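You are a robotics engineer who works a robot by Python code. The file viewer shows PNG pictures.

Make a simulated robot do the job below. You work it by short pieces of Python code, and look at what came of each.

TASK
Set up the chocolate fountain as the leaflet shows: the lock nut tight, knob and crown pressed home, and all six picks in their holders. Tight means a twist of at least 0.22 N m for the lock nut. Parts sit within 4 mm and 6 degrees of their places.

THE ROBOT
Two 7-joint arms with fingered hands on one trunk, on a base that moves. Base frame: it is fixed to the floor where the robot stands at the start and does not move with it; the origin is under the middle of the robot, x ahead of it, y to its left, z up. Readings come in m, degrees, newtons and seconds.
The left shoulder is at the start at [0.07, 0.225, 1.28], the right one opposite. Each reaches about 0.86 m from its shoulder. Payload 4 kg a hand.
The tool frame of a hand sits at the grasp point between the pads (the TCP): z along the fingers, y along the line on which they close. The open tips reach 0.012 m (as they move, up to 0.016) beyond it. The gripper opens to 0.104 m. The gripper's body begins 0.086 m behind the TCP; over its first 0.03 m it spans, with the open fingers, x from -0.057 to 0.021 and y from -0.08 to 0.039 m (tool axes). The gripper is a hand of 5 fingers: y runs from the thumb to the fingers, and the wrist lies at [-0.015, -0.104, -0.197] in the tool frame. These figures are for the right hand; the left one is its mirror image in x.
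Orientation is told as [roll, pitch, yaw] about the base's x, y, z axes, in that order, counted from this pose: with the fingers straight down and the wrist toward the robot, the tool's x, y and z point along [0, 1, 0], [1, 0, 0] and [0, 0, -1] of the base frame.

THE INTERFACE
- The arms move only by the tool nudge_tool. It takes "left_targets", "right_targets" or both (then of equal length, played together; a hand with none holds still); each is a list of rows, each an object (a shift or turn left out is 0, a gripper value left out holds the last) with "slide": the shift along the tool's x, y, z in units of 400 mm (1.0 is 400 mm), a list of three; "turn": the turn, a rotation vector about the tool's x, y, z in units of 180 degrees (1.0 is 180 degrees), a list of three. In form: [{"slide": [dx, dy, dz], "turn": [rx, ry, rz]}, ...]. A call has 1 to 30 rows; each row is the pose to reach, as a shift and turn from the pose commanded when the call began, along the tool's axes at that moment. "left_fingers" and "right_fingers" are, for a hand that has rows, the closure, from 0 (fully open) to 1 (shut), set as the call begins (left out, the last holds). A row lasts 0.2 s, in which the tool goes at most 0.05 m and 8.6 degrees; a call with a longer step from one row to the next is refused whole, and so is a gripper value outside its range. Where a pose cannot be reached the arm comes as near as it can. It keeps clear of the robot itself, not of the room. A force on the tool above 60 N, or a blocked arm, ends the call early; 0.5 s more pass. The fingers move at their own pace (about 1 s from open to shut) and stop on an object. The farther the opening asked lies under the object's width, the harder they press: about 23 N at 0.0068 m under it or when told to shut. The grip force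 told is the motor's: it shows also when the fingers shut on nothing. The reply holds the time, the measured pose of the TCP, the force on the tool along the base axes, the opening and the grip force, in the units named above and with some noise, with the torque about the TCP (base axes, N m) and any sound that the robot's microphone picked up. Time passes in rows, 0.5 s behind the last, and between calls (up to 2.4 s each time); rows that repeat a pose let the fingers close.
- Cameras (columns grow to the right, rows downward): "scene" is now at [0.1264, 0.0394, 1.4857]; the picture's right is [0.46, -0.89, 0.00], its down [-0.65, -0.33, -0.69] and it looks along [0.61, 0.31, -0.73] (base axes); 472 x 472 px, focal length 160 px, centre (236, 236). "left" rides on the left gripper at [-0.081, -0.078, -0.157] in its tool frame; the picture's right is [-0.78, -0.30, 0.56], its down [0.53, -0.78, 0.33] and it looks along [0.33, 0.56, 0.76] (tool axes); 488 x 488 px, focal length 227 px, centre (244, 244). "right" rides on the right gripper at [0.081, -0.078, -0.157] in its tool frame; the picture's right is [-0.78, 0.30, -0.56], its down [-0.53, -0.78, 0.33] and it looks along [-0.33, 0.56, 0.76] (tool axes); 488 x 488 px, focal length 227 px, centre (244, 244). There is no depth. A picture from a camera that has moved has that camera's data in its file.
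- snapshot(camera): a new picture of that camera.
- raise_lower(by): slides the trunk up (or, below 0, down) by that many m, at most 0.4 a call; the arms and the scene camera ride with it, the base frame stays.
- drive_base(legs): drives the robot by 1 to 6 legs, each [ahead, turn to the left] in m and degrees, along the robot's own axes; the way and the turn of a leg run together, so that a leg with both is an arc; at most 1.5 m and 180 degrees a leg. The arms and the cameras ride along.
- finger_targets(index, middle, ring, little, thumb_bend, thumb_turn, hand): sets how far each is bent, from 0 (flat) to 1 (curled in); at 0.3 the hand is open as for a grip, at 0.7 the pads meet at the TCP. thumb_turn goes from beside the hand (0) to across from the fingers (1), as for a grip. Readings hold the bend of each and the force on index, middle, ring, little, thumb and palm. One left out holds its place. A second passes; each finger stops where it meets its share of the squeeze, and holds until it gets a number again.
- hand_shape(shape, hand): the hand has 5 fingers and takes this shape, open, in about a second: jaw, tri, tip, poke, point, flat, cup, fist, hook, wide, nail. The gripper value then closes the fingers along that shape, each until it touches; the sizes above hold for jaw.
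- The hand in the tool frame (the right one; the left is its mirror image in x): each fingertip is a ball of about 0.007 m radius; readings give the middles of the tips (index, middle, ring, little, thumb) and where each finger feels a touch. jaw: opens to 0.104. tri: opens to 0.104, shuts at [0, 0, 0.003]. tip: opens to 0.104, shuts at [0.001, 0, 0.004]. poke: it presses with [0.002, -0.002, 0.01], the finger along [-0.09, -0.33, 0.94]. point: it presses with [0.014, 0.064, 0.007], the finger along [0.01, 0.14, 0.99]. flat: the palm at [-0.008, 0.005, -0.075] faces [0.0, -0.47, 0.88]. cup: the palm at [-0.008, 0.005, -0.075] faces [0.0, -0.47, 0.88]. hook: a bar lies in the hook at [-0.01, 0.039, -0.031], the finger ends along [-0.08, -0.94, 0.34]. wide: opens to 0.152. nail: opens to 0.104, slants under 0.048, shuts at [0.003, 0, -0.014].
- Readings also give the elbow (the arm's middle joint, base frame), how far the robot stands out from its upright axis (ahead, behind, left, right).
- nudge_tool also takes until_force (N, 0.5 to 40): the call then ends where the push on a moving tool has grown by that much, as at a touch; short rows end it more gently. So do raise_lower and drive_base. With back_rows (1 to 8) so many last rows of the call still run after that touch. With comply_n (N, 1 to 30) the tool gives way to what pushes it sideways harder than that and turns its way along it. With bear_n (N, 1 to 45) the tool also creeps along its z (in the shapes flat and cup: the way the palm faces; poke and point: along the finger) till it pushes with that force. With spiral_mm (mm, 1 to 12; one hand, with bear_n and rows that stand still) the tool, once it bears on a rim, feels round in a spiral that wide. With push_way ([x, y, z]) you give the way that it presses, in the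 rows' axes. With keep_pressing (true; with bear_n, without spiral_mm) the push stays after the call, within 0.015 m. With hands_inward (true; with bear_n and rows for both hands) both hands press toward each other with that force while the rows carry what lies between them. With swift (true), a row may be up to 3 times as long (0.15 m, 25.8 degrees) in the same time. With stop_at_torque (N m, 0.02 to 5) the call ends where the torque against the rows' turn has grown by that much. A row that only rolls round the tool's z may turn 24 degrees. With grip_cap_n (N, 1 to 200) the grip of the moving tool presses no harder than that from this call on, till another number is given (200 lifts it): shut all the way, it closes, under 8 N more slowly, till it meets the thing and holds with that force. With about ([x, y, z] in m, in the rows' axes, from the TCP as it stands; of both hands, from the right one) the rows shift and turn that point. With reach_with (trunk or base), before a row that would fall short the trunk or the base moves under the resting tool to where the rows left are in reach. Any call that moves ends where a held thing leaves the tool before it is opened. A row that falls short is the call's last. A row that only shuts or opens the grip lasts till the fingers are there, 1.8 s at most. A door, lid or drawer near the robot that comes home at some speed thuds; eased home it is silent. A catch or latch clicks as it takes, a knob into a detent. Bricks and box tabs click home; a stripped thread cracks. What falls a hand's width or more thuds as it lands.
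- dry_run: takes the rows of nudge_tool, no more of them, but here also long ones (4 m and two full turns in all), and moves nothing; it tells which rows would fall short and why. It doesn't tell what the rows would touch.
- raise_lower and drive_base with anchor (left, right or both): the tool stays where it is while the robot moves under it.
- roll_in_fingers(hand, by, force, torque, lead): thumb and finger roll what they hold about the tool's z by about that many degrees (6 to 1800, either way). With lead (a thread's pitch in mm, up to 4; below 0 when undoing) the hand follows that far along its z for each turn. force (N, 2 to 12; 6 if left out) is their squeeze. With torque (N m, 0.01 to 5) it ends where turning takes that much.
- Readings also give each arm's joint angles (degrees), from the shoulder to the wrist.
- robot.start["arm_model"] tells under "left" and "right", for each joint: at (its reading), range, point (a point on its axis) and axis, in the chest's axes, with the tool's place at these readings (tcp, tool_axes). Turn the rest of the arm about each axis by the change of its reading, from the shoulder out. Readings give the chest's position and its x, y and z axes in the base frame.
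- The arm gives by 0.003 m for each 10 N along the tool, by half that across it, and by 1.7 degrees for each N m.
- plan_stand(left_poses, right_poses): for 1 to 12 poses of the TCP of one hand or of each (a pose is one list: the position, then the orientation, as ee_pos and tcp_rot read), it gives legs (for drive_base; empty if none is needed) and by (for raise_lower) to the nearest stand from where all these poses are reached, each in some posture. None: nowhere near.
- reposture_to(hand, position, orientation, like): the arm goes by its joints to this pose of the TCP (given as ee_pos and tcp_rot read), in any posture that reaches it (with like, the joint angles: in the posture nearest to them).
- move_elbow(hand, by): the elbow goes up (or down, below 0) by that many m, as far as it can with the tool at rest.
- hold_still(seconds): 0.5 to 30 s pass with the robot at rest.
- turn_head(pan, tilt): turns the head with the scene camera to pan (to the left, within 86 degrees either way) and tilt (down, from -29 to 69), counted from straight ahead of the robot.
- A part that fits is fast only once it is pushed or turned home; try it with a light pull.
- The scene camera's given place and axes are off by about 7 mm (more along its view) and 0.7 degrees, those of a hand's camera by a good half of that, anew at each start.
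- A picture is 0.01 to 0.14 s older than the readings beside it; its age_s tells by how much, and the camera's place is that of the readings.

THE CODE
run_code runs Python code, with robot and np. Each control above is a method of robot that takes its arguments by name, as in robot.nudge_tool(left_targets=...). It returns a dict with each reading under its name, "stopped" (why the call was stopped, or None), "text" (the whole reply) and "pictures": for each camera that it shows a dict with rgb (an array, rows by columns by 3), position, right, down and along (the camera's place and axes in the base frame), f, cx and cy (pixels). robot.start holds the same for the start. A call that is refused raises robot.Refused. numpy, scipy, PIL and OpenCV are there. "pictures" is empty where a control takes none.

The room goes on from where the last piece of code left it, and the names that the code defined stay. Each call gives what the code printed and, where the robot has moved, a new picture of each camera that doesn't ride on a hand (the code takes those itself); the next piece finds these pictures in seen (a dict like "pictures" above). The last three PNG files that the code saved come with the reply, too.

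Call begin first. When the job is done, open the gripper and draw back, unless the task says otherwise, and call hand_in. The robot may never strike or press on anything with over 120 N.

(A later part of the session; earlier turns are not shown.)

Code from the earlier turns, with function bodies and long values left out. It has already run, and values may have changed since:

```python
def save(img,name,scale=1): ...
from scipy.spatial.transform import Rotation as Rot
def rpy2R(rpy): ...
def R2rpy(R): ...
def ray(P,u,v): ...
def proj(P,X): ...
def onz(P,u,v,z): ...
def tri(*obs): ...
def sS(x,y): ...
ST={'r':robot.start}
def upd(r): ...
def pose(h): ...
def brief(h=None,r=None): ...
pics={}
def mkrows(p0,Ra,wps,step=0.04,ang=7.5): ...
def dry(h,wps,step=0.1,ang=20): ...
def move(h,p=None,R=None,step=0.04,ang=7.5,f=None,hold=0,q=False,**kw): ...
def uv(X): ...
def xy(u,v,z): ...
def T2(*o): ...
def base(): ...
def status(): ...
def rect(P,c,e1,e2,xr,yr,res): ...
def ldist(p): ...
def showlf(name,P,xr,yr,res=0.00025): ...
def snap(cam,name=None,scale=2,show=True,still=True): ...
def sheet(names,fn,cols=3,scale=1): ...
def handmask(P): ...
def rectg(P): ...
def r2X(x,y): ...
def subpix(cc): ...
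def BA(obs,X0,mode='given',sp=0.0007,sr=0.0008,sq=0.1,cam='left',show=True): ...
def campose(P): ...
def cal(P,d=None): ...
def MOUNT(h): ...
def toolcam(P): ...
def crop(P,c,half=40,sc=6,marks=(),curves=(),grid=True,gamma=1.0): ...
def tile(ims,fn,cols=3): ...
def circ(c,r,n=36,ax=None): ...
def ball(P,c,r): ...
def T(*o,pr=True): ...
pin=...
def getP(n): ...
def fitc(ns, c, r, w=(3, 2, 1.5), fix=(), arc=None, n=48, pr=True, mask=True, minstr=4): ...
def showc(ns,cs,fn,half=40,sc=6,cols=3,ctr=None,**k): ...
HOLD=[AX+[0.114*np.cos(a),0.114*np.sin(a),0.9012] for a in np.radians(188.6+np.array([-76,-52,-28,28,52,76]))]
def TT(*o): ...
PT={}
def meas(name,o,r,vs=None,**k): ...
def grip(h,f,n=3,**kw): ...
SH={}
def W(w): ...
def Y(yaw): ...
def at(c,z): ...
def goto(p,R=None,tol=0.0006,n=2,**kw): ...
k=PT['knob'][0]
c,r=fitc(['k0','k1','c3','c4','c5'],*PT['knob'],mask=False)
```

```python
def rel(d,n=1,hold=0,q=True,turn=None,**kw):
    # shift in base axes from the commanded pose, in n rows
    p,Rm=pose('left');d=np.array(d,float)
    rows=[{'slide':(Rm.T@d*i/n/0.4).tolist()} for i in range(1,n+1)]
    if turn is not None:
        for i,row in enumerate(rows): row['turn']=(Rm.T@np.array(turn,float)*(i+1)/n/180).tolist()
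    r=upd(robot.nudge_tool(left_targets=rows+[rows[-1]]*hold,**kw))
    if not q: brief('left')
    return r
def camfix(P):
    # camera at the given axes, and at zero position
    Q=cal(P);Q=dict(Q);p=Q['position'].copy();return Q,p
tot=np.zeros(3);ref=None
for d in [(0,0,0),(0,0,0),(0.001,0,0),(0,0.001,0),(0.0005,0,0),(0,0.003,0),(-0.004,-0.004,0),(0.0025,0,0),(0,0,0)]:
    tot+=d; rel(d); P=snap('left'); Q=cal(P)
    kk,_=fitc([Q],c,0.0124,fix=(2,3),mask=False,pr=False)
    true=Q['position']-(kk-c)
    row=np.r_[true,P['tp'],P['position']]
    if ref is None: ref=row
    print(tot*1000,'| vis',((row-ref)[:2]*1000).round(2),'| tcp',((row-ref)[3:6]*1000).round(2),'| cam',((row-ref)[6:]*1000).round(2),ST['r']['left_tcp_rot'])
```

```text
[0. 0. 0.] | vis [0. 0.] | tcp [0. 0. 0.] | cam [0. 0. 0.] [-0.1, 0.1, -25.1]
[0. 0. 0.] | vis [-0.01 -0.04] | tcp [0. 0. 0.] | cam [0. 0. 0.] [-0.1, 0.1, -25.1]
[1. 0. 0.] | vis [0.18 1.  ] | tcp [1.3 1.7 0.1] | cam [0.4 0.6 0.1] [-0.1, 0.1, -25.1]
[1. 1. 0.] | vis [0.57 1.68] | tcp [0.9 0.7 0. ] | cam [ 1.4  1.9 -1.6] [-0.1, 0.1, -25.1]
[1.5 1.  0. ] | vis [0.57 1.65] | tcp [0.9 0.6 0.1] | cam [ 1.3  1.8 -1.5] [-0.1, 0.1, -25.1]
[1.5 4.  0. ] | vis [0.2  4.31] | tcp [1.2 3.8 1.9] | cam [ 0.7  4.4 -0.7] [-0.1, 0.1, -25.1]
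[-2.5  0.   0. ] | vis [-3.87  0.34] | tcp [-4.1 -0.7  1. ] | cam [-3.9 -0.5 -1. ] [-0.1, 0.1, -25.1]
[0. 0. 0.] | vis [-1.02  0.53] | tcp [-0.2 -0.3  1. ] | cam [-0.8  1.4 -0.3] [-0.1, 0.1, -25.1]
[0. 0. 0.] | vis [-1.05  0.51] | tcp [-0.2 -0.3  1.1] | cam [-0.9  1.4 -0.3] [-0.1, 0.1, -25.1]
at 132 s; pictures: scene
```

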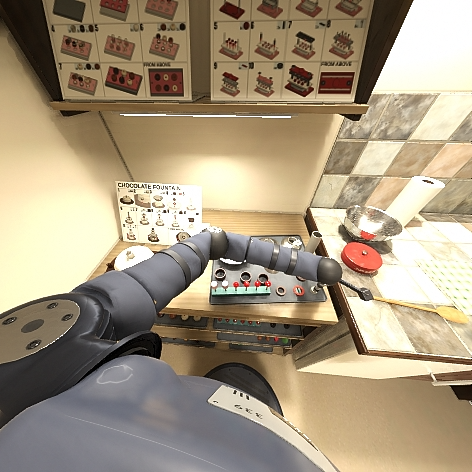

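```python
k=c.copy(); yaw=-25
ty=Y(yaw)[:,1]
goto(at(k,0.89)-0.001*ty,Y(yaw));brief('left')
r=rel([0,0,-0.024],8,until_force=3,q=False)
print(r['text'][:200])
snap('left','k4');brief('left')
```

```text
left t 133.4 p [0.644, -0.0538, 0.8902] rot [-0.1, 0.1, -25.1] F [0.7, -0.3, 0.5] T [-0.02, 0.0, 0.03] w 0.0438 g 0.0 ff [0.0, 0.0, 0.0, 0.0, 0.0, 0.1] stop None
left t 135.3 p [0.6433, -0.0544, 0.8758] rot [-0.2, 0.1, -25.1] F [-0.1, -0.7, -0.3] T [0.0, 0.03, 0.01] w 0.0457 g 0.1 ff [0.2, 0.0, 0.1, 0.1, 0.2, 0.0] stop stopped in row 7 (left hand): the force on the tool changed by as much as was asked; the commanded pose now lies on the row's line, as far along as the tool got
time: 135.3
left_ee_pos: [0.6433, -0.0544, 0.8758]
left_tcp_rot: [-0.2, 0.1, -25.1]
left_wrist_force: [-0.1, -0.7, -0.3]
left_ft_torque: [0.0, 0.03, 0.01]
left_width: 0.0457
left_gripper_force: 0.1
le
left t 135.8 p [0.6432, -0.0543, 0.8758] rot [-0.2, 0.1, -25.1] F [-0.6, 0.2, 0.2] T [0.02, -0.01, 0.01] w 0.0458 g 0.1 ff [0.3, 0.0, 0.1, 0.1, 0.3, 0.1] stop None
at 136 s; pictures: scene, k4.png
```

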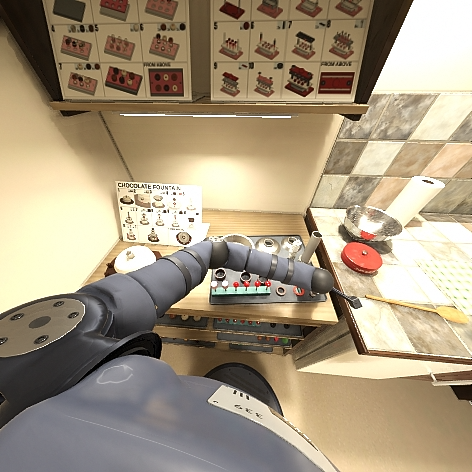

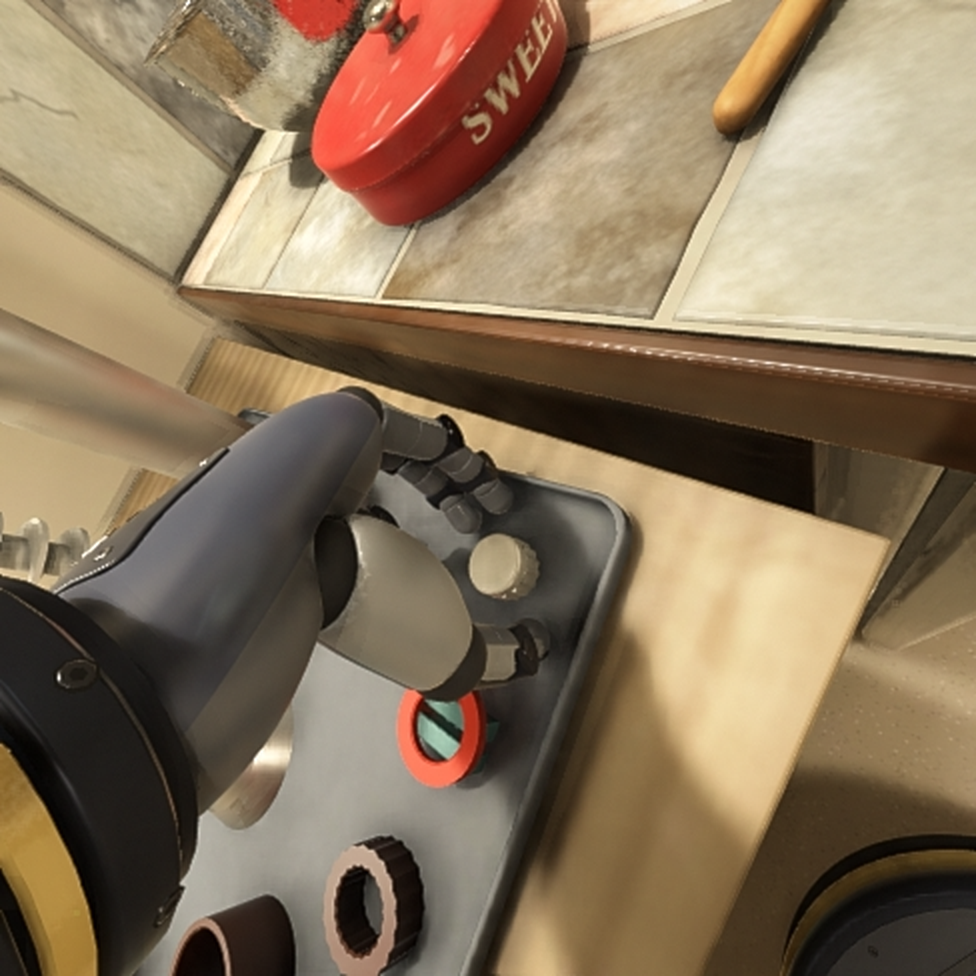

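```python
rel([0,0,0.001])
r=grip('left',1.0,4,grip_cap_n=15);brief('left');print(r['left_fingertips'],[k_ for k_ in r.keys()])
gz=pose('left')[0][2]
rel([0,0,0.04],4);P=snap('left','k5');brief('left');print(ST['r']['text'])
Pt=toolcam(P)
ck,rk=fitc([Pt],[0,0.001,gz-0.878],0.0124,fix=(2,3),mask=False)
tile([crop(Pt,proj(Pt,ck),35,10,curves=[proj(Pt,circ(ck,rk)),proj(Pt,circ(ck+[0,0,0.014],0.013))],gamma=0.7)],'t1.png',1)
```

```text
left t 138.4 p [0.6444, -0.0544, 0.877] rot [-0.1, 0.1, -25.1] F [-0.4, -0.6, -0.9] T [-0.01, -0.01, -0.04] w 0.0181 g 12.0 ff [5.5, 4.5, 0.0, 0.0, 9.8, 0.0] stop None
[[-0.0091, 0.0141, 0.0036], [0.0086, 0.0158, 0.0018], [0.0246, -0.0069, -0.0599], [0.0366, -0.007, -0.0661], [0.0007, -0.0182, 0.0032]] ['stopped', 'text', 'time', 'left_ee_pos', 'left_tcp_rot', 'left_wrist_force', 'left_mean force', 'left_ft_torque', 'left_width', 'left_gripper_force', 'left_shape', 'left_bend', 'left_finger forces', 'left_fingertips', 'left_touch', 'left_joint angles', 'left_elbow', 'right_ee_pos', 'right_tcp_rot', 'right_wrist_force', 'right_mean force', 'right_ft_torque', 'right_width', 'right_gripper_force', 'right_shape', 'right_bend', 'right_finger forces', 'right_fingertips', 'right_joint angles', 'right_elbow', "left joints allow a turn about the tool's z of", 'trunk travel left (down, up)', 'robot x, y, heading', 'stands out', 'chest position', 'chest axes', 'head pan, tilt', 'pictures']
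left t 140.2 p [0.6434, -0.055, 0.9158] rot [-0.1, 0.1, -25.1] F [0.4, 0.1, 0.3] T [0.01, 0.01, 0.0] w 0.0166 g 14.5 ff [8.1, 6.3, 0.1, 0.1, 13.9, 0.0] stop None
time: 140.2
left_ee_pos: [0.6434, -0.055, 0.9158]
left_tcp_rot: [-0.1, 0.1, -25.1]
left_wrist_force: [0.4, 0.1, 0.3]
left_mean force: [-0.26, -0.04, -0.07]
left_ft_torque: [0.01, 0.01, 0.0]
left_width: 0.0166
left_gripper_force: 14.5
left_shape: tri
left_bend: [0.64, 0.64, 1.0, 1.0, 0.63, 1.0]
left_finger forces: [8.1, 6.3, 0.1, 0.1, 13.9, 0.0]
left_fingertips: [[-0.0091, 0.0141, 0.0036], [0.0091, 0.0166, 0.0039], [0.0247, -0.0046, -0.0654], [0.0366, -0.0045, -0.0706], [0.0002, -0.0173, 0.0024]]
left_touch: [[-0.0064, 0.0111, 0.0024], [0.0066, 0.0122, 0.0038], -, -, [-0.0005, -0.0116, 0.0021]]
left_joint angles: [65.0, 3.5, -89.1, 84.9, 30.5, -73.2, 71.9]
left_elbow: [0.5403, 0.3123, 1.1379]
right_ee_pos: [0.3568, -0.3346, 1.2002]
right_tcp_rot: [0.1, 0.2, -19.5]
right_wrist_force: [0.4, 0.5, 0.6]
right_mean force: [0.16, 0.16, -0.05]
right_ft_torque: [0.0, 0.0, 0.02]
right_width: 0.1041
right_gripper_force: 0.1
right_shape: jaw
right_bend: [0.3, 0.3, 0.3, 0.3, 0.3, 0.97]
right_finger forces: [0.0, 0.1, 0.1, 0.0, 0.0, 0.0]
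right_fingertips: [[0.0053, 0.0583, 0.0023], [-0.01, 0.0596, 0.0035], [-0.0278, 0.0587, -0.0002], [-0.0428, 0.0569, -0.0186], [-0.0002, -0.0595, 0.0015]]
right_joint angles: [108.7, 119.3, -71.0, 137.6, 92.4, -88.2, 28.4]
right_elbow: [-0.0093, -0.3561, 1.2363]
trunk travel left (down, up): [-0.772, 0.168]
robot x, y, heading: [0.1411, 0.1479, -8.9]
stands out: [0.585, 0.27, 0.308, 0.59]
chest position: [0.1417, 0.1479, 1.2764]
chest axes: [[0.988, -0.1543, -0.0001], [0.1543, 0.988, 0.0002], [0.0001, -0.0002, 1.0]]
head pan, tilt: [25.0, 44.9]
c [ 0.0029  0.0015 -0.001 ] uv [0.0032 0.0009] r 0.0124 n 47 med 0.24
at 140 s; pictures: scene, k5.png, t1.png
```

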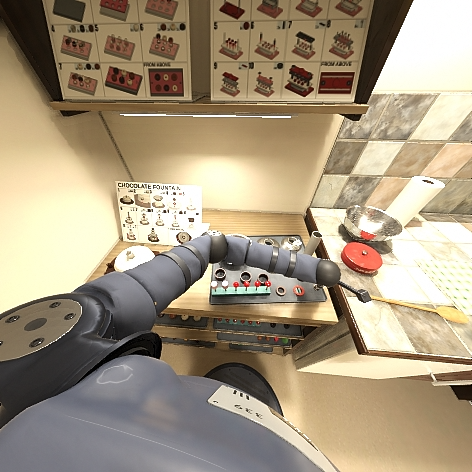

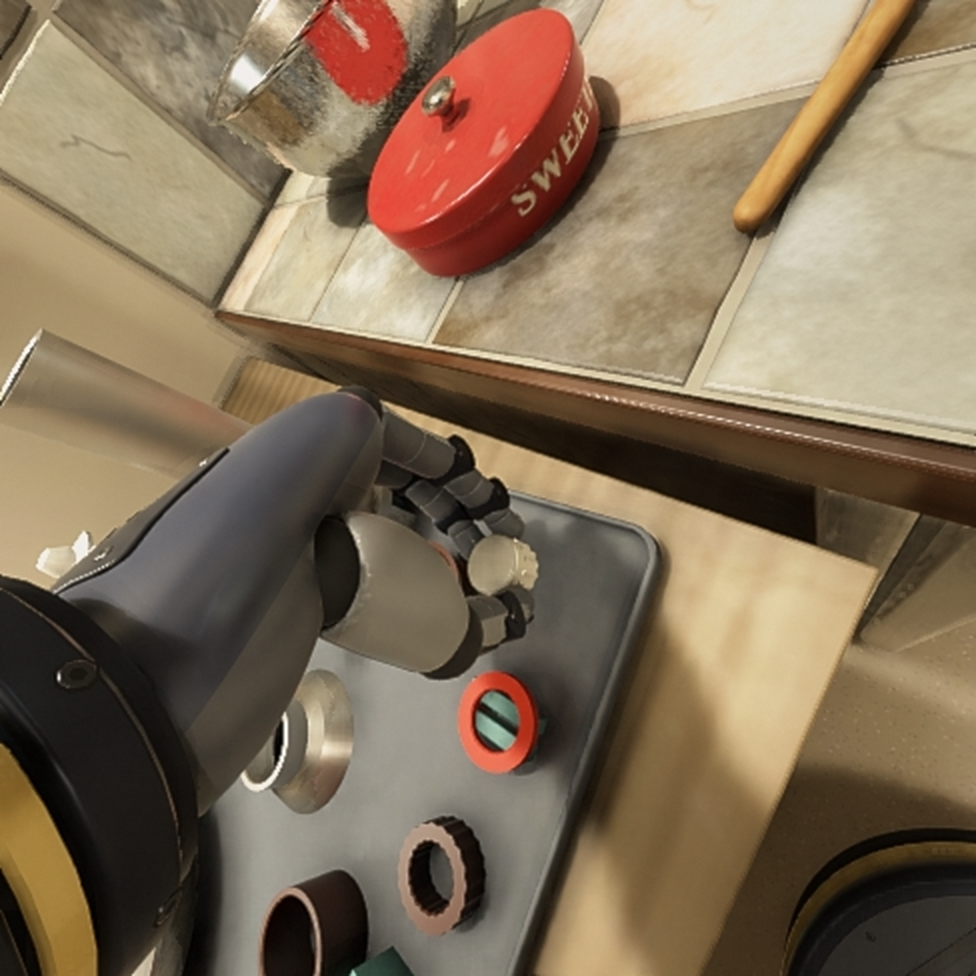

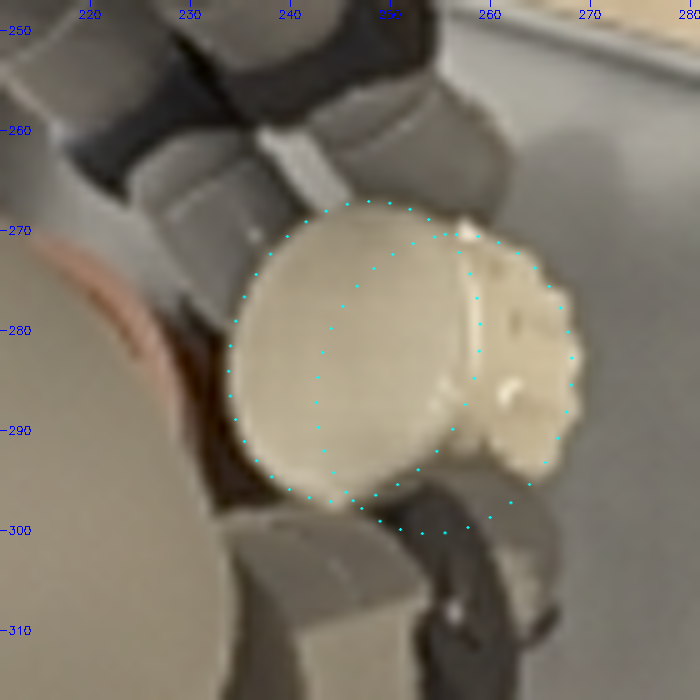

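```python
move('left',at(k,1.0)+[-0.04,0.02,0],Y(-25),q=True)
move('left',xy(0.58,0.12,1.05),Y(0),q=True)
move('left',xy(0.57,0.40,1.03),Y(30),q=True);status()
for yw in (60,75,90):
    dry('left',[(at(pin,1.0),Y(yw)),(at(pin,0.895),Y(yw))])
```

```text
base uv [0.1678 0.1168] head -8.9 chest z 1.276 stop None
  left uv [0.5831 0.1065 1.0428] rot [0.0, 0.0, -1.0] elbow [0.6082 0.4259 1.1904] q [68.4, 44.3, -77.4, 143.9, 41.1, -107.4, 95.4]
  right uv [ 0.283  -0.3989  1.2002] rot [0.1, 0.2, -19.5] elbow [-0.0798 -0.3474  1.2353] q [108.7, 119.1, -70.8, 137.5, 92.5, -88.4, 28.4]
left hand would fall short: row 1, 2, 3, 4, 5, 6, 7 (row 1: joint 4 at its end (1 is at the shoulder); short by 0.096 m and 12.0 degrees; another posture of the arm reaches the last pose; with reach_with the robot looks for a place from which the rows are in reach)
left fingertips at the last pose, as now bent (base frame): [[0.453, 0.702, 0.894], [0.438, 0.711, 0.894], [0.415, 0.703, 0.964], [0.404, 0.708, 0.969], [0.43, 0.679, 0.895]]
left hand would fall short: row 1, 2, 3, 4, 5, 6, 7 (row 1: joint 4 at its end (1 is at the shoulder); short by 0.096 m and 15.0 degrees; another posture of the arm reaches the last pose; with reach_with the robot looks for a place from which the rows are in reach)
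left fingertips at the last pose, as now bent (base frame): [[0.451, 0.705, 0.894], [0.434, 0.711, 0.894], [0.413, 0.697, 0.964], [0.402, 0.699, 0.969], [0.434, 0.678, 0.895]]
left hand would fall short: row 1, 2, 3, 4, 5, 6, 7 (row 1: joint 4 at its end (1 is at the shoulder); short by 0.096 m and 18.0 degrees; another posture of the arm reaches the last pose; with reach_with the robot looks for a place from which the rows are in reach)
left fingertips at the last pose, as now bent (base frame): [[0.447, 0.708, 0.894], [0.429, 0.709, 0.894], [0.414, 0.69, 0.964], [0.402, 0.689, 0.969], [0.439, 0.677, 0.895]]
at 144 s; pictures: scene
```

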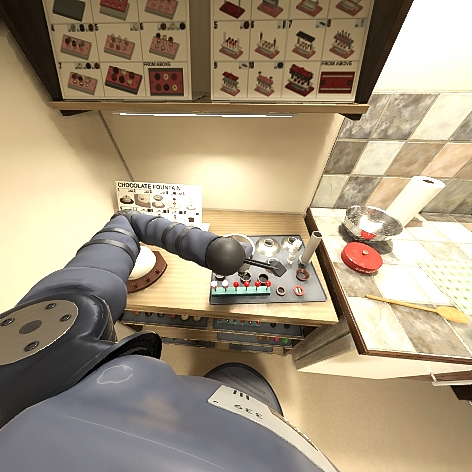

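```python
_move0=move
def reach(h,wps):
    p0,Ra=pose(h)
    t=robot.dry_run(**{h+'_targets':mkrows(p0,Ra,wps,0.06,12)[:30]})['text']
    return t.startswith('every row'),t.split('\n')[0]
def move(h,p=None,R=None,check=True,**kw):
    p0,Ra=pose(h)
    p=p0 if p is None else np.array(p,float); R=Ra if R is None else R
    if check and (np.linalg.norm(p-p0)>0.01 or Rot.from_matrix(Ra.T@R).magnitude()>0.05):
        ok,t=reach(h,[(p,R)])
        if not ok: raise RuntimeError(t)
    r=_move0(h,p,R,**kw)
    e=np.linalg.norm(pose(h)[0]-p)
    if e>0.008 and not r['stopped']: print('!! short by',e)
    if r['stopped']: print('!!',r['stopped'])
    return r
move('left',xy(0.68,0.11,1.05),Y(0),q=True,check=False);status()
upd(robot.drive_base(legs=[[0,21]]));status()
move('left',xy(0.64,0.46,1.03),Y(30),q=True);status()
for yw in (60,75,90):
    print(yw,reach('left',[(at(pin,1.0),Y(yw)),(at(pin,0.895),Y(yw))]))
```

```text
base uv [0.1678 0.1168] head -8.9 chest z 1.2768 stop None
  left uv [0.677  0.1129 1.0512] rot [0.2, 0.5, 0.0] elbow [0.6003 0.4565 1.2089] q [70.5, 50.3, -74.0, 129.4, 44.3, -94.2, 81.4]
  right uv [ 0.2828 -0.3987  1.2002] rot [0.1, 0.2, -19.5] elbow [-0.0798 -0.3492  1.2372] q [108.6, 119.4, -71.1, 137.7, 92.3, -88.1, 28.4]
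base uv [0.1665 0.1146] head 12.0 chest z 1.2768 stop None
  left uv [0.6452 0.2969 1.0517] rot [-0.2, 0.2, 21.6] elbow [0.4448 0.5878 1.2059] q [70.3, 50.3, -73.9, 129.6, 43.9, -94.3, 82.2]
  right uv [ 0.4609 -0.3219  1.2011] rot [0.0, 0.2, 1.6] elbow [ 0.1056 -0.4065  1.2357] q [108.6, 119.4, -71.0, 137.7, 92.3, -88.1, 28.4]
base uv [0.1665 0.1146] head 12.0 chest z 1.2768 stop None
  left uv [0.6381 0.4578 1.0302] rot [0.0, 0.0, 30.3] elbow [0.3172 0.6614 1.2404] q [62.1, 76.8, -69.9, 127.8, 45.5, -75.3, 73.2]
  right uv [ 0.4611 -0.3223  1.2009] rot [0.1, 0.1, 1.6] elbow [ 0.1056 -0.4065  1.2357] q [108.6, 119.4, -71.0, 137.7, 92.3, -88.0, 28.4]
60 (True, 'every row is in reach')
75 (True, 'every row is in reach')
90 (True, 'every row is in reach')
at 149 s; pictures: scene
```

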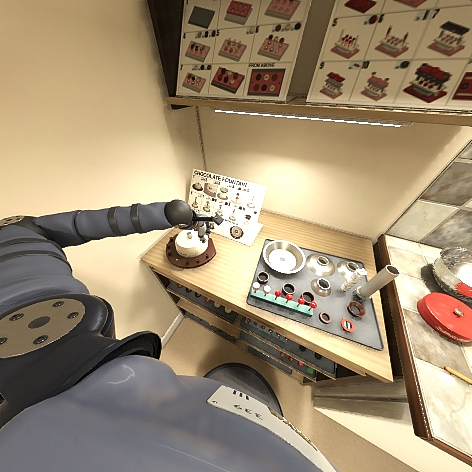

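```python
yaw=85
move('left',at(pin,1.0),Y(yaw),q=True);status()
move('left',at(pin,0.96),Y(yaw),q=True);snap('left','k6',show=False)
goto(at(pin,0.922),Y(yaw));snap('left','k7');status()
for ns in (['k6'],['k7']): fitc(ns,pin+[0,0,0.0005],0.0028,fix=(2,3),mask=False,w=(2,1.5),n=16)
pn=fitc(['k6','k7','b0','b1','b2','b3','b4','b5','b6'],pin+[0,0,0.0005],0.0028,mask=False,w=(2,1.5),n=16)
Pt=toolcam(pics['k7'])
ck,rk=fitc([Pt],ck,0.0124,fix=(2,3),mask=False)
showc(['k6','k7'],[pn,(pn[0]-[0,0,0.008],0.003)],'t1.png',30,10,2,gamma=0.7)
```

```text
base uv [0.1665 0.1146] head 12.0 chest z 1.2768 stop None
  left uv [0.5755 0.5924 0.9982] rot [0.0, 0.0, 84.8] elbow [0.2752 0.6687 1.2542] q [55.1, 84.0, -69.3, 122.3, 45.3, -94.4, 113.0]
  right uv [ 0.4608 -0.322   1.2011] rot [0.1, 0.2, 1.6] elbow [ 0.1056 -0.4065  1.2357] q [108.6, 119.4, -71.0, 137.7, 92.3, -88.0, 28.4]
base uv [0.1665 0.1146] head 12.0 chest z 1.2777 stop None
  left uv [0.5736 0.5902 0.9213] rot [0.1, 0.1, 84.7] elbow [0.2981 0.6635 1.2296] q [51.5, 79.6, -78.6, 117.5, 37.3, -87.0, 120.3]
  right uv [ 0.461  -0.3219  1.2011] rot [0.1, 0.2, 1.6] elbow [ 0.1058 -0.4075  1.238 ] q [108.6, 119.4, -71.1, 137.7, 92.2, -87.9, 28.3]
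c [0.4434 0.6927 0.8877] uv [0.5726 0.5904] r 0.0028 n 16 med 0.38
c [0.4431 0.6931 0.8877] uv [0.5724 0.5908] r 0.0028 n 12 med 0.13
c [0.444  0.6926 0.8889] uv [0.5732 0.5901] r 0.0023 n 141 med 0.20
c [ 0.003   0.0013 -0.001 ] uv [0.0032 0.0007] r 0.0124 n 48 med 0.29
at 155 s; pictures: scene, k7.png, t1.png
```

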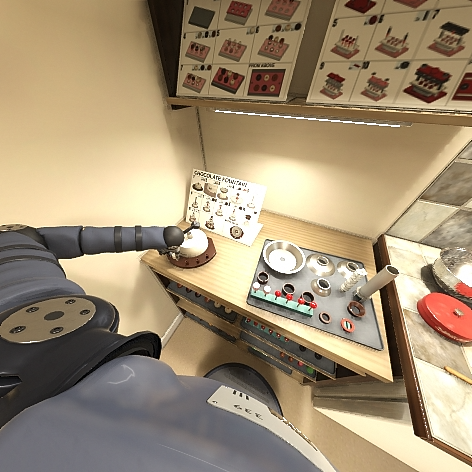

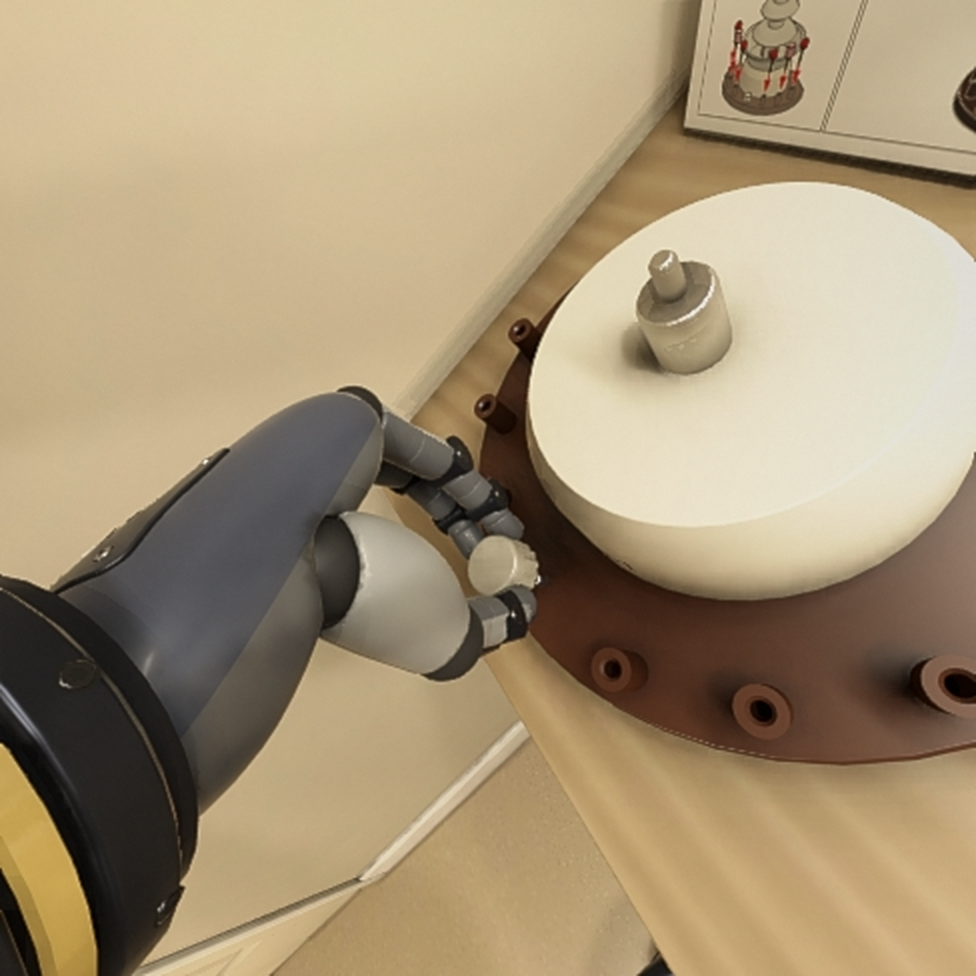

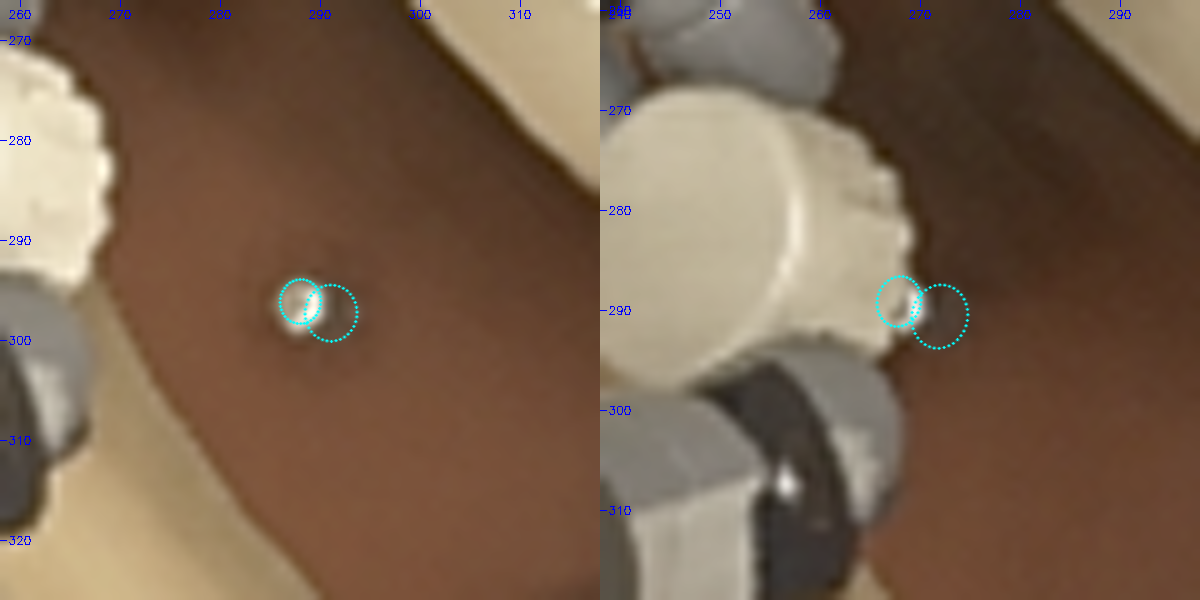

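```python
def mf():
    r=upd(robot.hold_still(seconds=0.6)); return np.array(r['left_mean force'])
def info():
    r=ST['r']; t=r['text'].split('\n'); 
    print([x for x in t if not x.startswith(('left_','right_','trunk','robot x','stands','chest','head','time','left joints'))]); brief('left')
    print('   touch',r.get('left_touch'),'meanF',r.get('left_mean force'))
pin=np.array([0.4437,0.6927,0.889])
grip('left',1.0,3,grip_cap_n=22)
off=np.array([0.0024,0.0012,0])
goto(at(pin,0.908)-Y(yaw)@off,Y(yaw));info()
r=rel([0,0,-0.016],16,until_force=3);info()
P=snap('left','k8');info()
```

```text
[]
left t 158.5 p [0.4443, 0.6905, 0.9075] rot [-0.1, 0.0, 84.8] F [-0.4, 0.9, -0.1] T [0.04, -0.01, 0.0] w 0.0161 g 15.3 ff [12.1, 7.6, 0.1, 0.0, 14.9, 0.0] stop None
   touch [[-0.0074, 0.0102, 0.0033], [0.0048, 0.0106, 0.0046], None, None, [0.0001, -0.0132, 0.0016]] meanF None
["stopped in row 11 (left hand): the force on the tool changed by as much as was asked; the commanded pose now lies on the row's line, as far along as the tool got"]
left t 161.3 p [0.4457, 0.6912, 0.9] rot [-0.1, 0.0, 84.8] F [0.4, 0.6, 1.3] T [0.02, -0.01, -0.05] w 0.0153 g 22.0 ff [12.9, 8.5, 0.0, 0.1, 20.0, 0.0] stop stopped in row 11 (left hand): the force on the tool changed by as much as was asked; the commanded pose now lies on the row's line, as far along as the tool got
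   touch [[-0.0071, 0.0085, 0.0035], [0.0057, 0.011, 0.0032], None, None, [0.0002, -0.0122, 0.0022]] meanF None
[]
left t 161.8 p [0.4457, 0.6912, 0.8999] rot [-0.1, 0.0, 84.8] F [-1.0, -0.1, 1.0] T [0.02, 0.01, -0.03] w 0.0153 g 22.0 ff [12.8, 8.5, 0.1, 0.0, 19.9, 0.0] stop None
   touch [[-0.0065, 0.0092, 0.0034], [0.0061, 0.0118, 0.0023], None, None, [0.0012, -0.0118, 0.0017]] meanF [-0.1, -0.44, 1.06]
at 162 s; pictures: scene, k8.png
```

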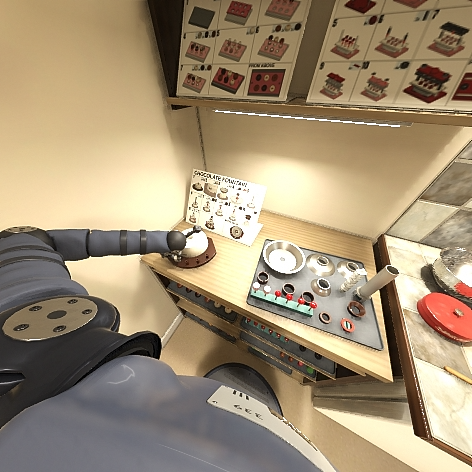

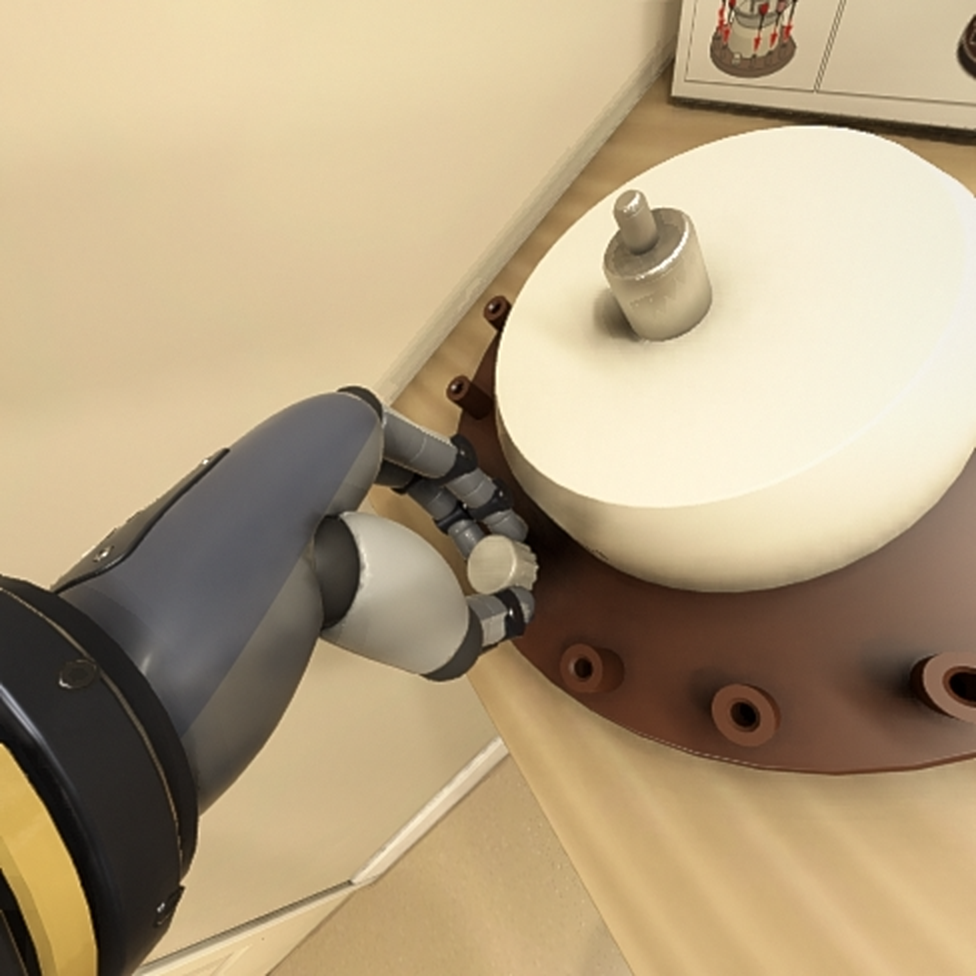

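```python
r=upd(robot.nudge_tool(left_targets=[{}]*10,bear_n=12,spiral_mm=3));info()
P=snap('left','k9');info()
Pt=toolcam(P)
ck,rk=fitc([Pt],ck,0.0124,fix=(2,3),mask=False)
tile([crop(Pt,proj(Pt,ck),35,10,curves=[proj(Pt,circ(ck,rk)),proj(Pt,circ(ck+[0,0,0.014],0.013))],gamma=0.7)],'t1.png',1)
```

```text
['the left tool went since the first touch: [-0.0014, 0.0028, -0.0081]', 'stopped in row 10 (left hand): it sank and bears again, or is held from two sides; the commanded pose is now the measured one']
left t 165.4 p [0.4449, 0.6923, 0.8916] rot [0.1, 1.3, 84.5] F [-3.4, -0.4, 2.1] T [-0.03, 0.01, -0.02] w 0.0153 g 22.4 ff [16.0, 11.5, 0.1, 0.0, 21.7, 0.1] stop stopped in row 10 (left hand): it sank and bears again, or is held from two sides; the commanded pose is now the measured one
   touch [[-0.0059, 0.0102, 0.0026], [0.0056, 0.0104, 0.0026], None, None, [-0.0009, -0.0146, 0.0025]] meanF [-0.84, 0.35, 4.93]
[]
left t 166.0 p [0.4452, 0.6922, 0.8916] rot [0.2, 1.3, 84.5] F [-2.1, -0.8, 2.2] T [-0.04, 0.02, 0.02] w 0.0154 g 22.2 ff [15.7, 12.1, 0.1, 0.1, 22.1, 0.0] stop None
   touch [[-0.0064, 0.0106, 0.003], [0.0064, 0.0106, 0.0034], None, None, [-0.0005, -0.0139, 0.0026]] meanF [-2.87, -0.24, 2.77]
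c [ 0.0036  0.0007 -0.001 ] uv [ 0.0037 -0.    ] r 0.0124 n 44 med 0.27
at 166 s; pictures: scene, k9.png, t1.png
```

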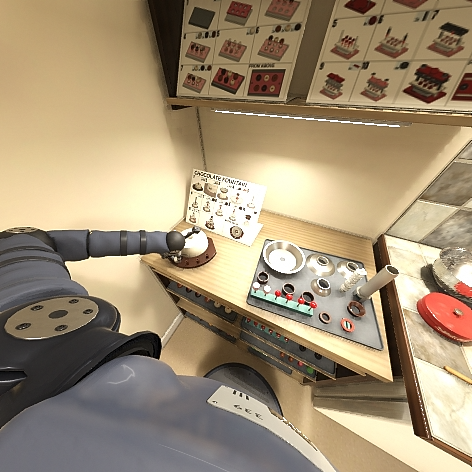

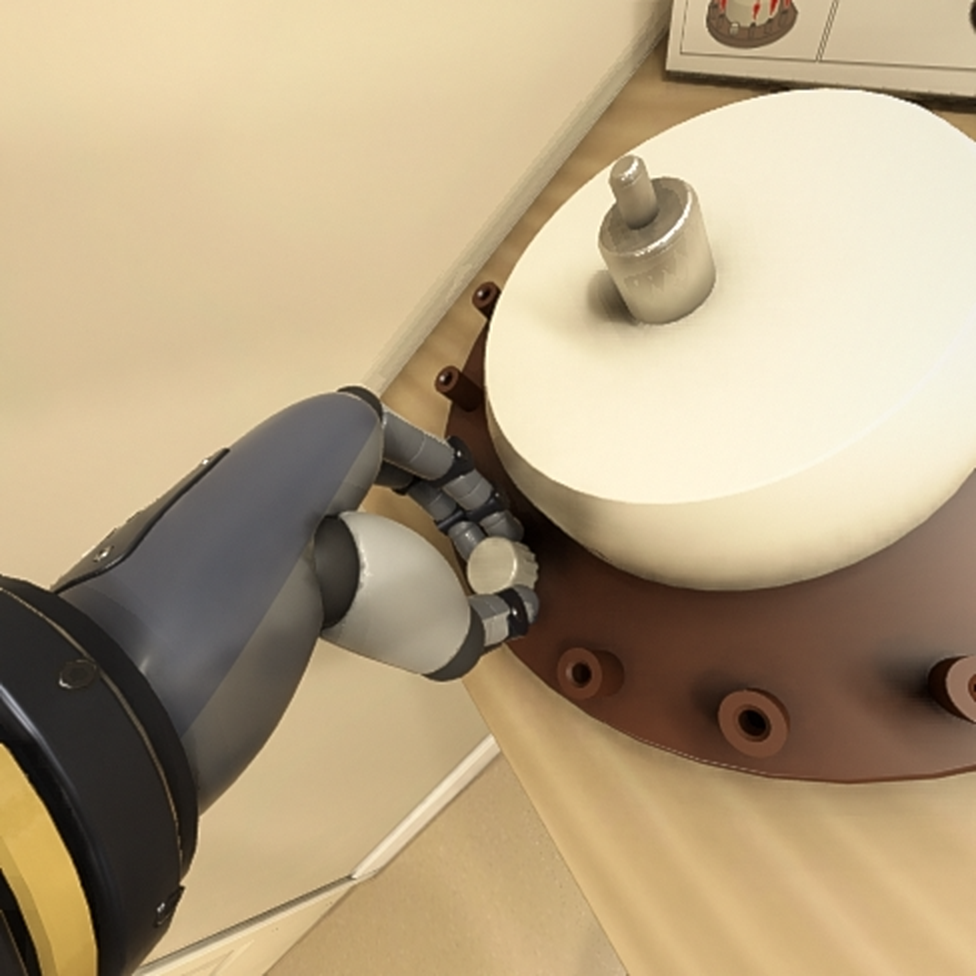

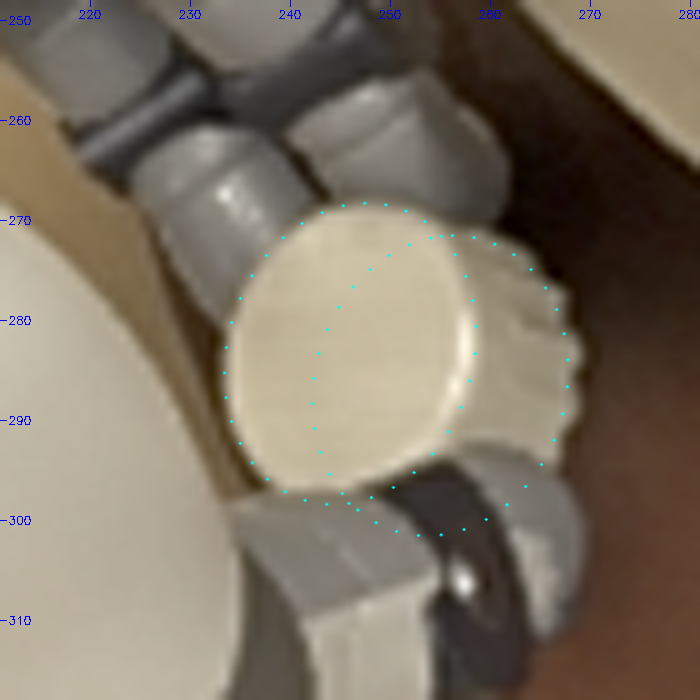

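```python
grip('left',W(0.036),3);info()
rel([0,0,0.05],5);P=snap('left','k10',show=False)
kn=fitc(['k10'],[0.4437,0.6927,0.8926],0.0124,fix=(0,3),mask=False)
upd(robot.hand_shape(shape='poke',hand='left'));print(ST['r']['left_fingertips'])
off=np.array([-0.002,-0.002,0])
goto(at(pin,0.915)-Y(yaw)@off,Y(yaw));snap('left','k11',show=False)
r=rel([0,0,-0.018],9,until_force=3);info();print(r['left_fingertips'])
showc(['k10','k11'],[kn],'t1.png',50,6,2,gamma=0.7)
```

```text
['heard: snap']
left t 167.9 p [0.446, 0.6895, 0.8926] rot [-0.1, 1.2, 84.6] F [-2.3, -7.9, 5.9] T [0.22, -0.07, 0.17] w 0.0379 g 0.1 ff [4.5, 7.2, 0.1, 0.1, 0.0, 0.0] stop None
   touch [[-0.0116, 0.0306, 0.0122], [0.0063, 0.0487, -0.0098], None, None, None] meanF [-1.7, -3.72, 3.41]
c [0.4437 0.6929 0.8962] uv [0.5729 0.5905] r 0.0124 n 47 med 0.03
[[-0.0012, 0.0048, 0.0044], [0.0097, -0.0032, -0.042], [0.0245, -0.008, -0.0502], [0.0391, -0.0079, -0.0541], [-0.0121, 0.0006, -0.0387]]
["stopped in row 7 (left hand): the force on the tool changed by as much as was asked; the commanded pose now lies on the row's line, as far along as the tool got"]
left t 175.4 p [0.4392, 0.6966, 0.9071] rot [0.1, 0.0, 85.0] F [0.5, 0.2, 1.1] T [-0.02, -0.02, 0.0] w 0.0 g 0.0 ff [1.2, 0.0, 0.0, 0.0, 0.0, 0.0] stop stopped in row 7 (left hand): the force on the tool changed by as much as was asked; the commanded pose now lies on the row's line, as far along as the tool got
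   touch [[-0.0055, 0.0032, 0.0112], None, None, None, None] meanF None
[[-0.0022, -0.0002, 0.0031], [0.0082, -0.0045, -0.0464], [0.0243, -0.0075, -0.0553], [0.0376, -0.0079, -0.0619], [-0.0052, -0.0027, -0.0407]]
at 175 s; pictures: scene, t1.png
```

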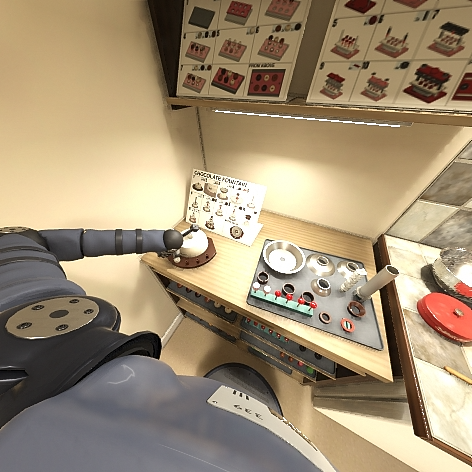

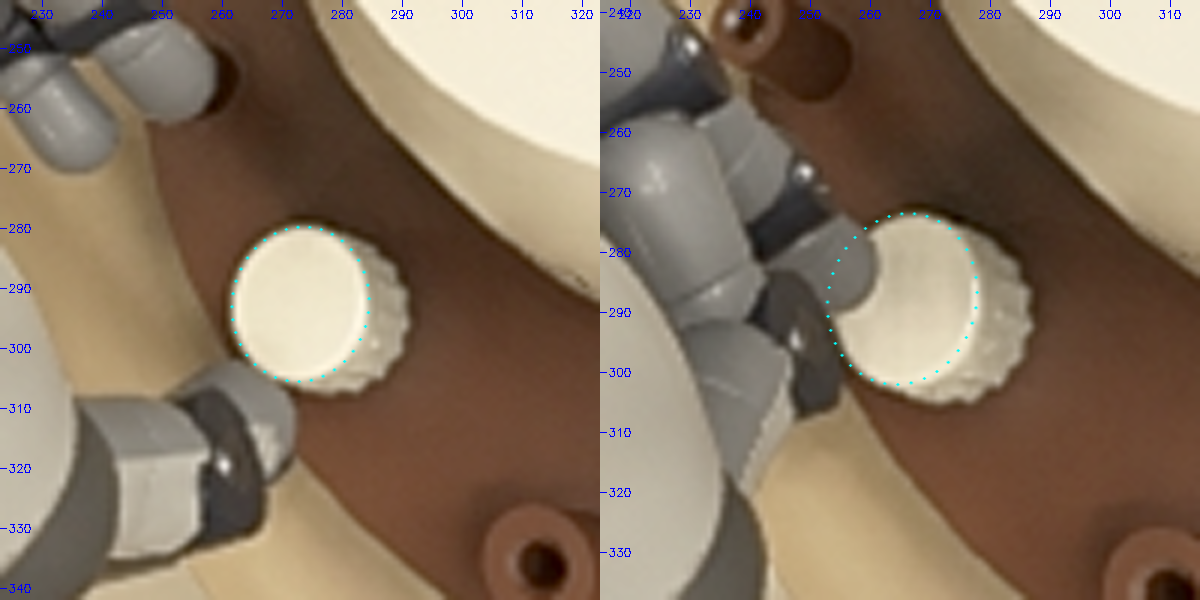

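```python
rel([0,0,0.004])
tip=np.array(ST['r']['left_fingertips'][0]);print(tip)
goto(at(pin,0.911)-Y(yaw)@np.array([tip[0],tip[1],0]),Y(yaw));info()
r=rel([0,0,-0.008],8,until_force=3);info()
for i in range(5):
    r=rel([0,0,-0.002],2,hold=2);info()
    if r['left_wrist_force'][2]>20: break
snap('left','k12')
rel([0,0,0.02],3);info()
```

```text
[-0.0015 -0.001   0.0028]
[]
left t 177.8 p [0.4413, 0.6953, 0.9119] rot [-0.4, -0.2, 85.0] F [-0.1, 0.2, 0.3] T [0.02, 0.03, -0.01] w 0.0 g 0.0 ff [0.1, 0.0, 0.0, 0.0, 0.1, 0.1] stop None
   touch None meanF None
["stopped in row 8 (left hand): the force on the tool changed by as much as was asked; the commanded pose now lies on the row's line, as far along as the tool got"]
left t 180.1 p [0.443, 0.6943, 0.9078] rot [-0.4, -0.2, 85.0] F [-0.5, -0.8, 0.6] T [0.0, 0.0, 0.02] w 0.0 g 0.1 ff [0.6, 0.0, 0.1, 0.0, 0.0, 0.0] stop stopped in row 8 (left hand): the force on the tool changed by as much as was asked; the commanded pose now lies on the row's line, as far along as the tool got
   touch [[-0.005, 0.0047, 0.0111], None, None, None, None] meanF None
[]
left t 181.1 p [0.4431, 0.6945, 0.9077] rot [-0.4, -0.4, 84.9] F [-1.7, 0.8, 4.5] T [0.03, -0.02, 0.02] w 0.0 g 0.1 ff [4.4, 0.0, 0.0, 0.1, 0.0, 0.0] stop None
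   touch [[-0.005, 0.0042, 0.011], None, None, None, None] meanF [-0.12, 0.58, 4.0]
[]
left t 182.4 p [0.4422, 0.6945, 0.9059] rot [-0.4, -0.4, 84.9] F [-2.3, -0.4, 5.6] T [0.04, -0.02, -0.02] w 0.0 g 0.0 ff [5.9, 0.0, 0.0, 0.0, 0.0, 0.0] stop None
   touch [[-0.0049, 0.0033, 0.0102], None, None, None, None] meanF [-2.13, 0.04, 5.63]
[]
left t 183.3 p [0.4422, 0.6942, 0.9061] rot [-0.5, -0.6, 85.1] F [-2.4, -0.3, 11.5] T [0.02, -0.05, 0.0] w 0.0 g 0.1 ff [11.2, 0.0, 0.0, 0.1, 0.0, 0.0] stop None
   touch [[-0.0051, 0.0032, 0.01], None, None, None, None] meanF [-3.53, -0.63, 11.58]
[]
left t 184.3 p [0.4421, 0.6934, 0.9072] rot [-0.8, -0.7, 84.9] F [-2.4, -2.2, 13.4] T [0.03, -0.06, 0.0] w 0.0 g 0.2 ff [13.8, 0.0, 0.0, 0.0, 0.0, 0.0] stop None
   touch [[-0.0054, 0.0035, 0.0105], None, None, None, None] meanF [-2.54, -0.68, 13.88]
[]
left t 185.6 p [0.442, 0.6934, 0.9064] rot [-0.8, -0.7, 84.9] F [-3.3, -2.6, 17.1] T [0.06, -0.06, -0.01] w 0.0 g 0.1 ff [17.7, 0.0, 0.1, 0.0, 0.0, 0.0] stop None
   touch [[-0.0049, 0.0059, 0.0109], None, None, None, None] meanF [-2.11, -1.35, 18.04]
[]
left t 187.1 p [0.4429, 0.6936, 0.919] rot [-0.3, -0.3, 85.0] F [-1.1, 0.2, -0.3] T [-0.01, -0.01, -0.01] w 0.0 g 0.1 ff [0.1, 0.0, 0.0, 0.0, 0.1, 0.0] stop None
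   touch None meanF None
at 187 s; pictures: scene, k12.png
```

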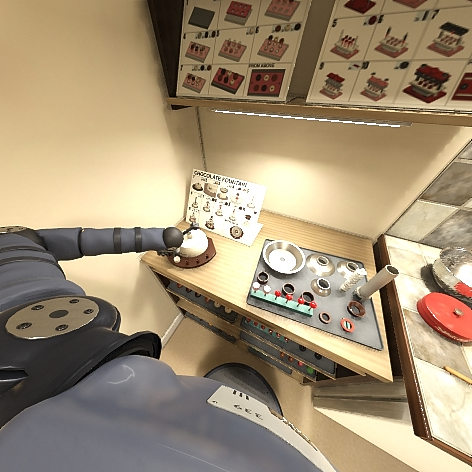

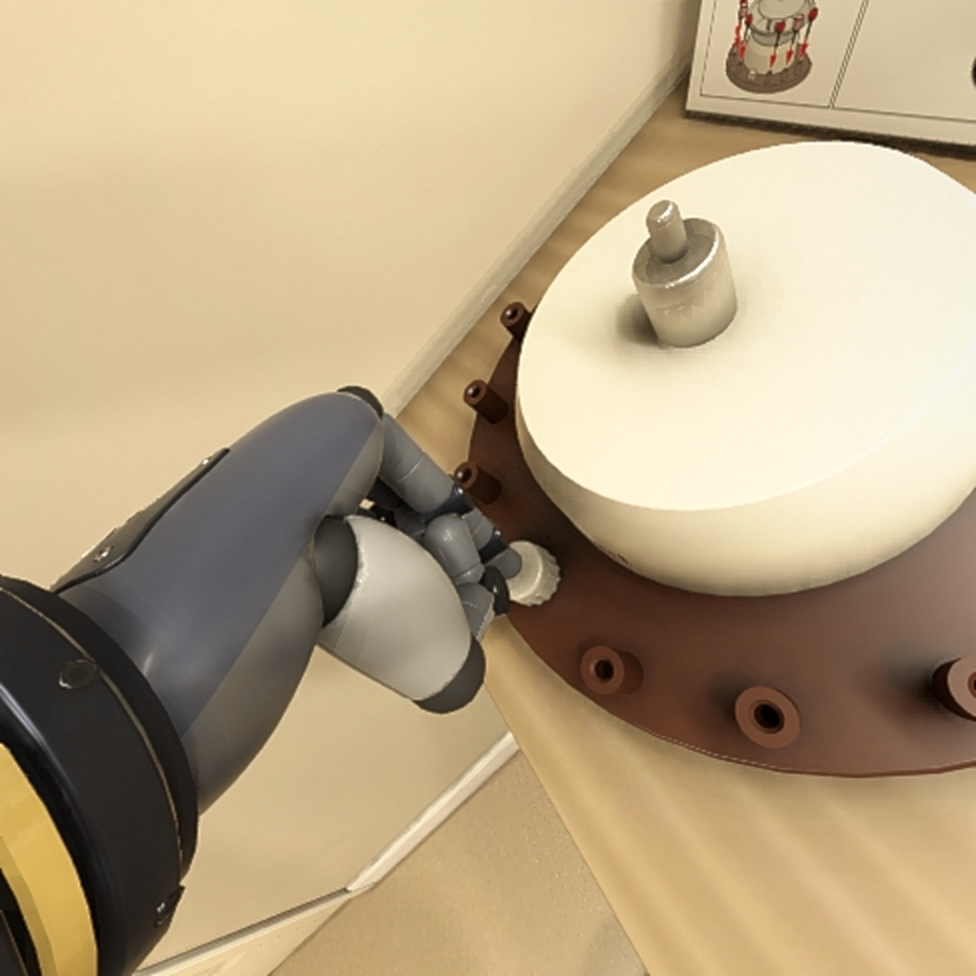

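```python
move('left',at(pin,0.97),Y(85),q=True)
upd(robot.hand_shape(shape='tri',hand='left'));grip('left',0.9,2)
move('left',xy(0.53,0.60,0.975),rpy2R([0,-30,40]),q=True);status()
snap('left','k13')
move('left',xy(0.53,0.56,0.955),rpy2R([0,-45,35]),q=True);status()
snap('left','k14')
kn=fitc(['k10','k13','k14'],*kn,mask=False)
for i in (3,4,5): hb=fitc(['k6','k7','k9','k13','k14','b4','c0'],at(HOLD[i],0.881),0.007,arc='near',fix=(0,1,3),w=(3,2))
showc(['k13','k14'],[kn,(at(kn[0],0.8815),0.0135)],'t1.png',30,10,2,gamma=0.7)
```

```text
base uv [0.1665 0.1146] head 12.0 chest z 1.2779 stop None
  left uv [0.5301 0.6006 0.9747] rot [0.2, -29.8, 40.0] elbow [0.2023 0.6679 1.3201] q [33.6, 102.2, -89.5, 134.4, -30.1, -64.4, 129.8]
  right uv [ 0.461  -0.3215  1.202 ] rot [0.1, 0.2, 1.7] elbow [ 0.1058 -0.4075  1.238 ] q [108.6, 119.4, -71.1, 137.7, 92.2, -87.9, 28.3]
base uv [0.1665 0.1146] head 12.0 chest z 1.2779 stop None
  left uv [0.5293 0.5588 0.9557] rot [0.0, -45.3, 34.9] elbow [0.2406 0.6736 1.2577] q [27.7, 89.2, -97.8, 129.6, -54.6, -85.2, 135.5]
  right uv [ 0.4611 -0.3214  1.2021] rot [0.1, 0.2, 1.7] elbow [ 0.1058 -0.4075  1.238 ] q [108.6, 119.4, -71.1, 137.7, 92.2, -87.9, 28.3]
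c [0.4433 0.6933 0.895 ] uv [0.5726 0.591 ] r 0.0123 n 131 med 0.22
c [0.4591 0.6407 0.8795] uv [0.5776 0.5363] r 0.0070 n 169 med 0.50
c [0.4946 0.6094 0.8794] uv [0.6062 0.4985] r 0.0070 n 165 med 0.79
c [0.5399 0.5952 0.8792] uv [0.6477 0.4756] r 0.0070 n 151 med 0.75
at 196 s; pictures: scene, k13.png, k14.png, t1.png
```

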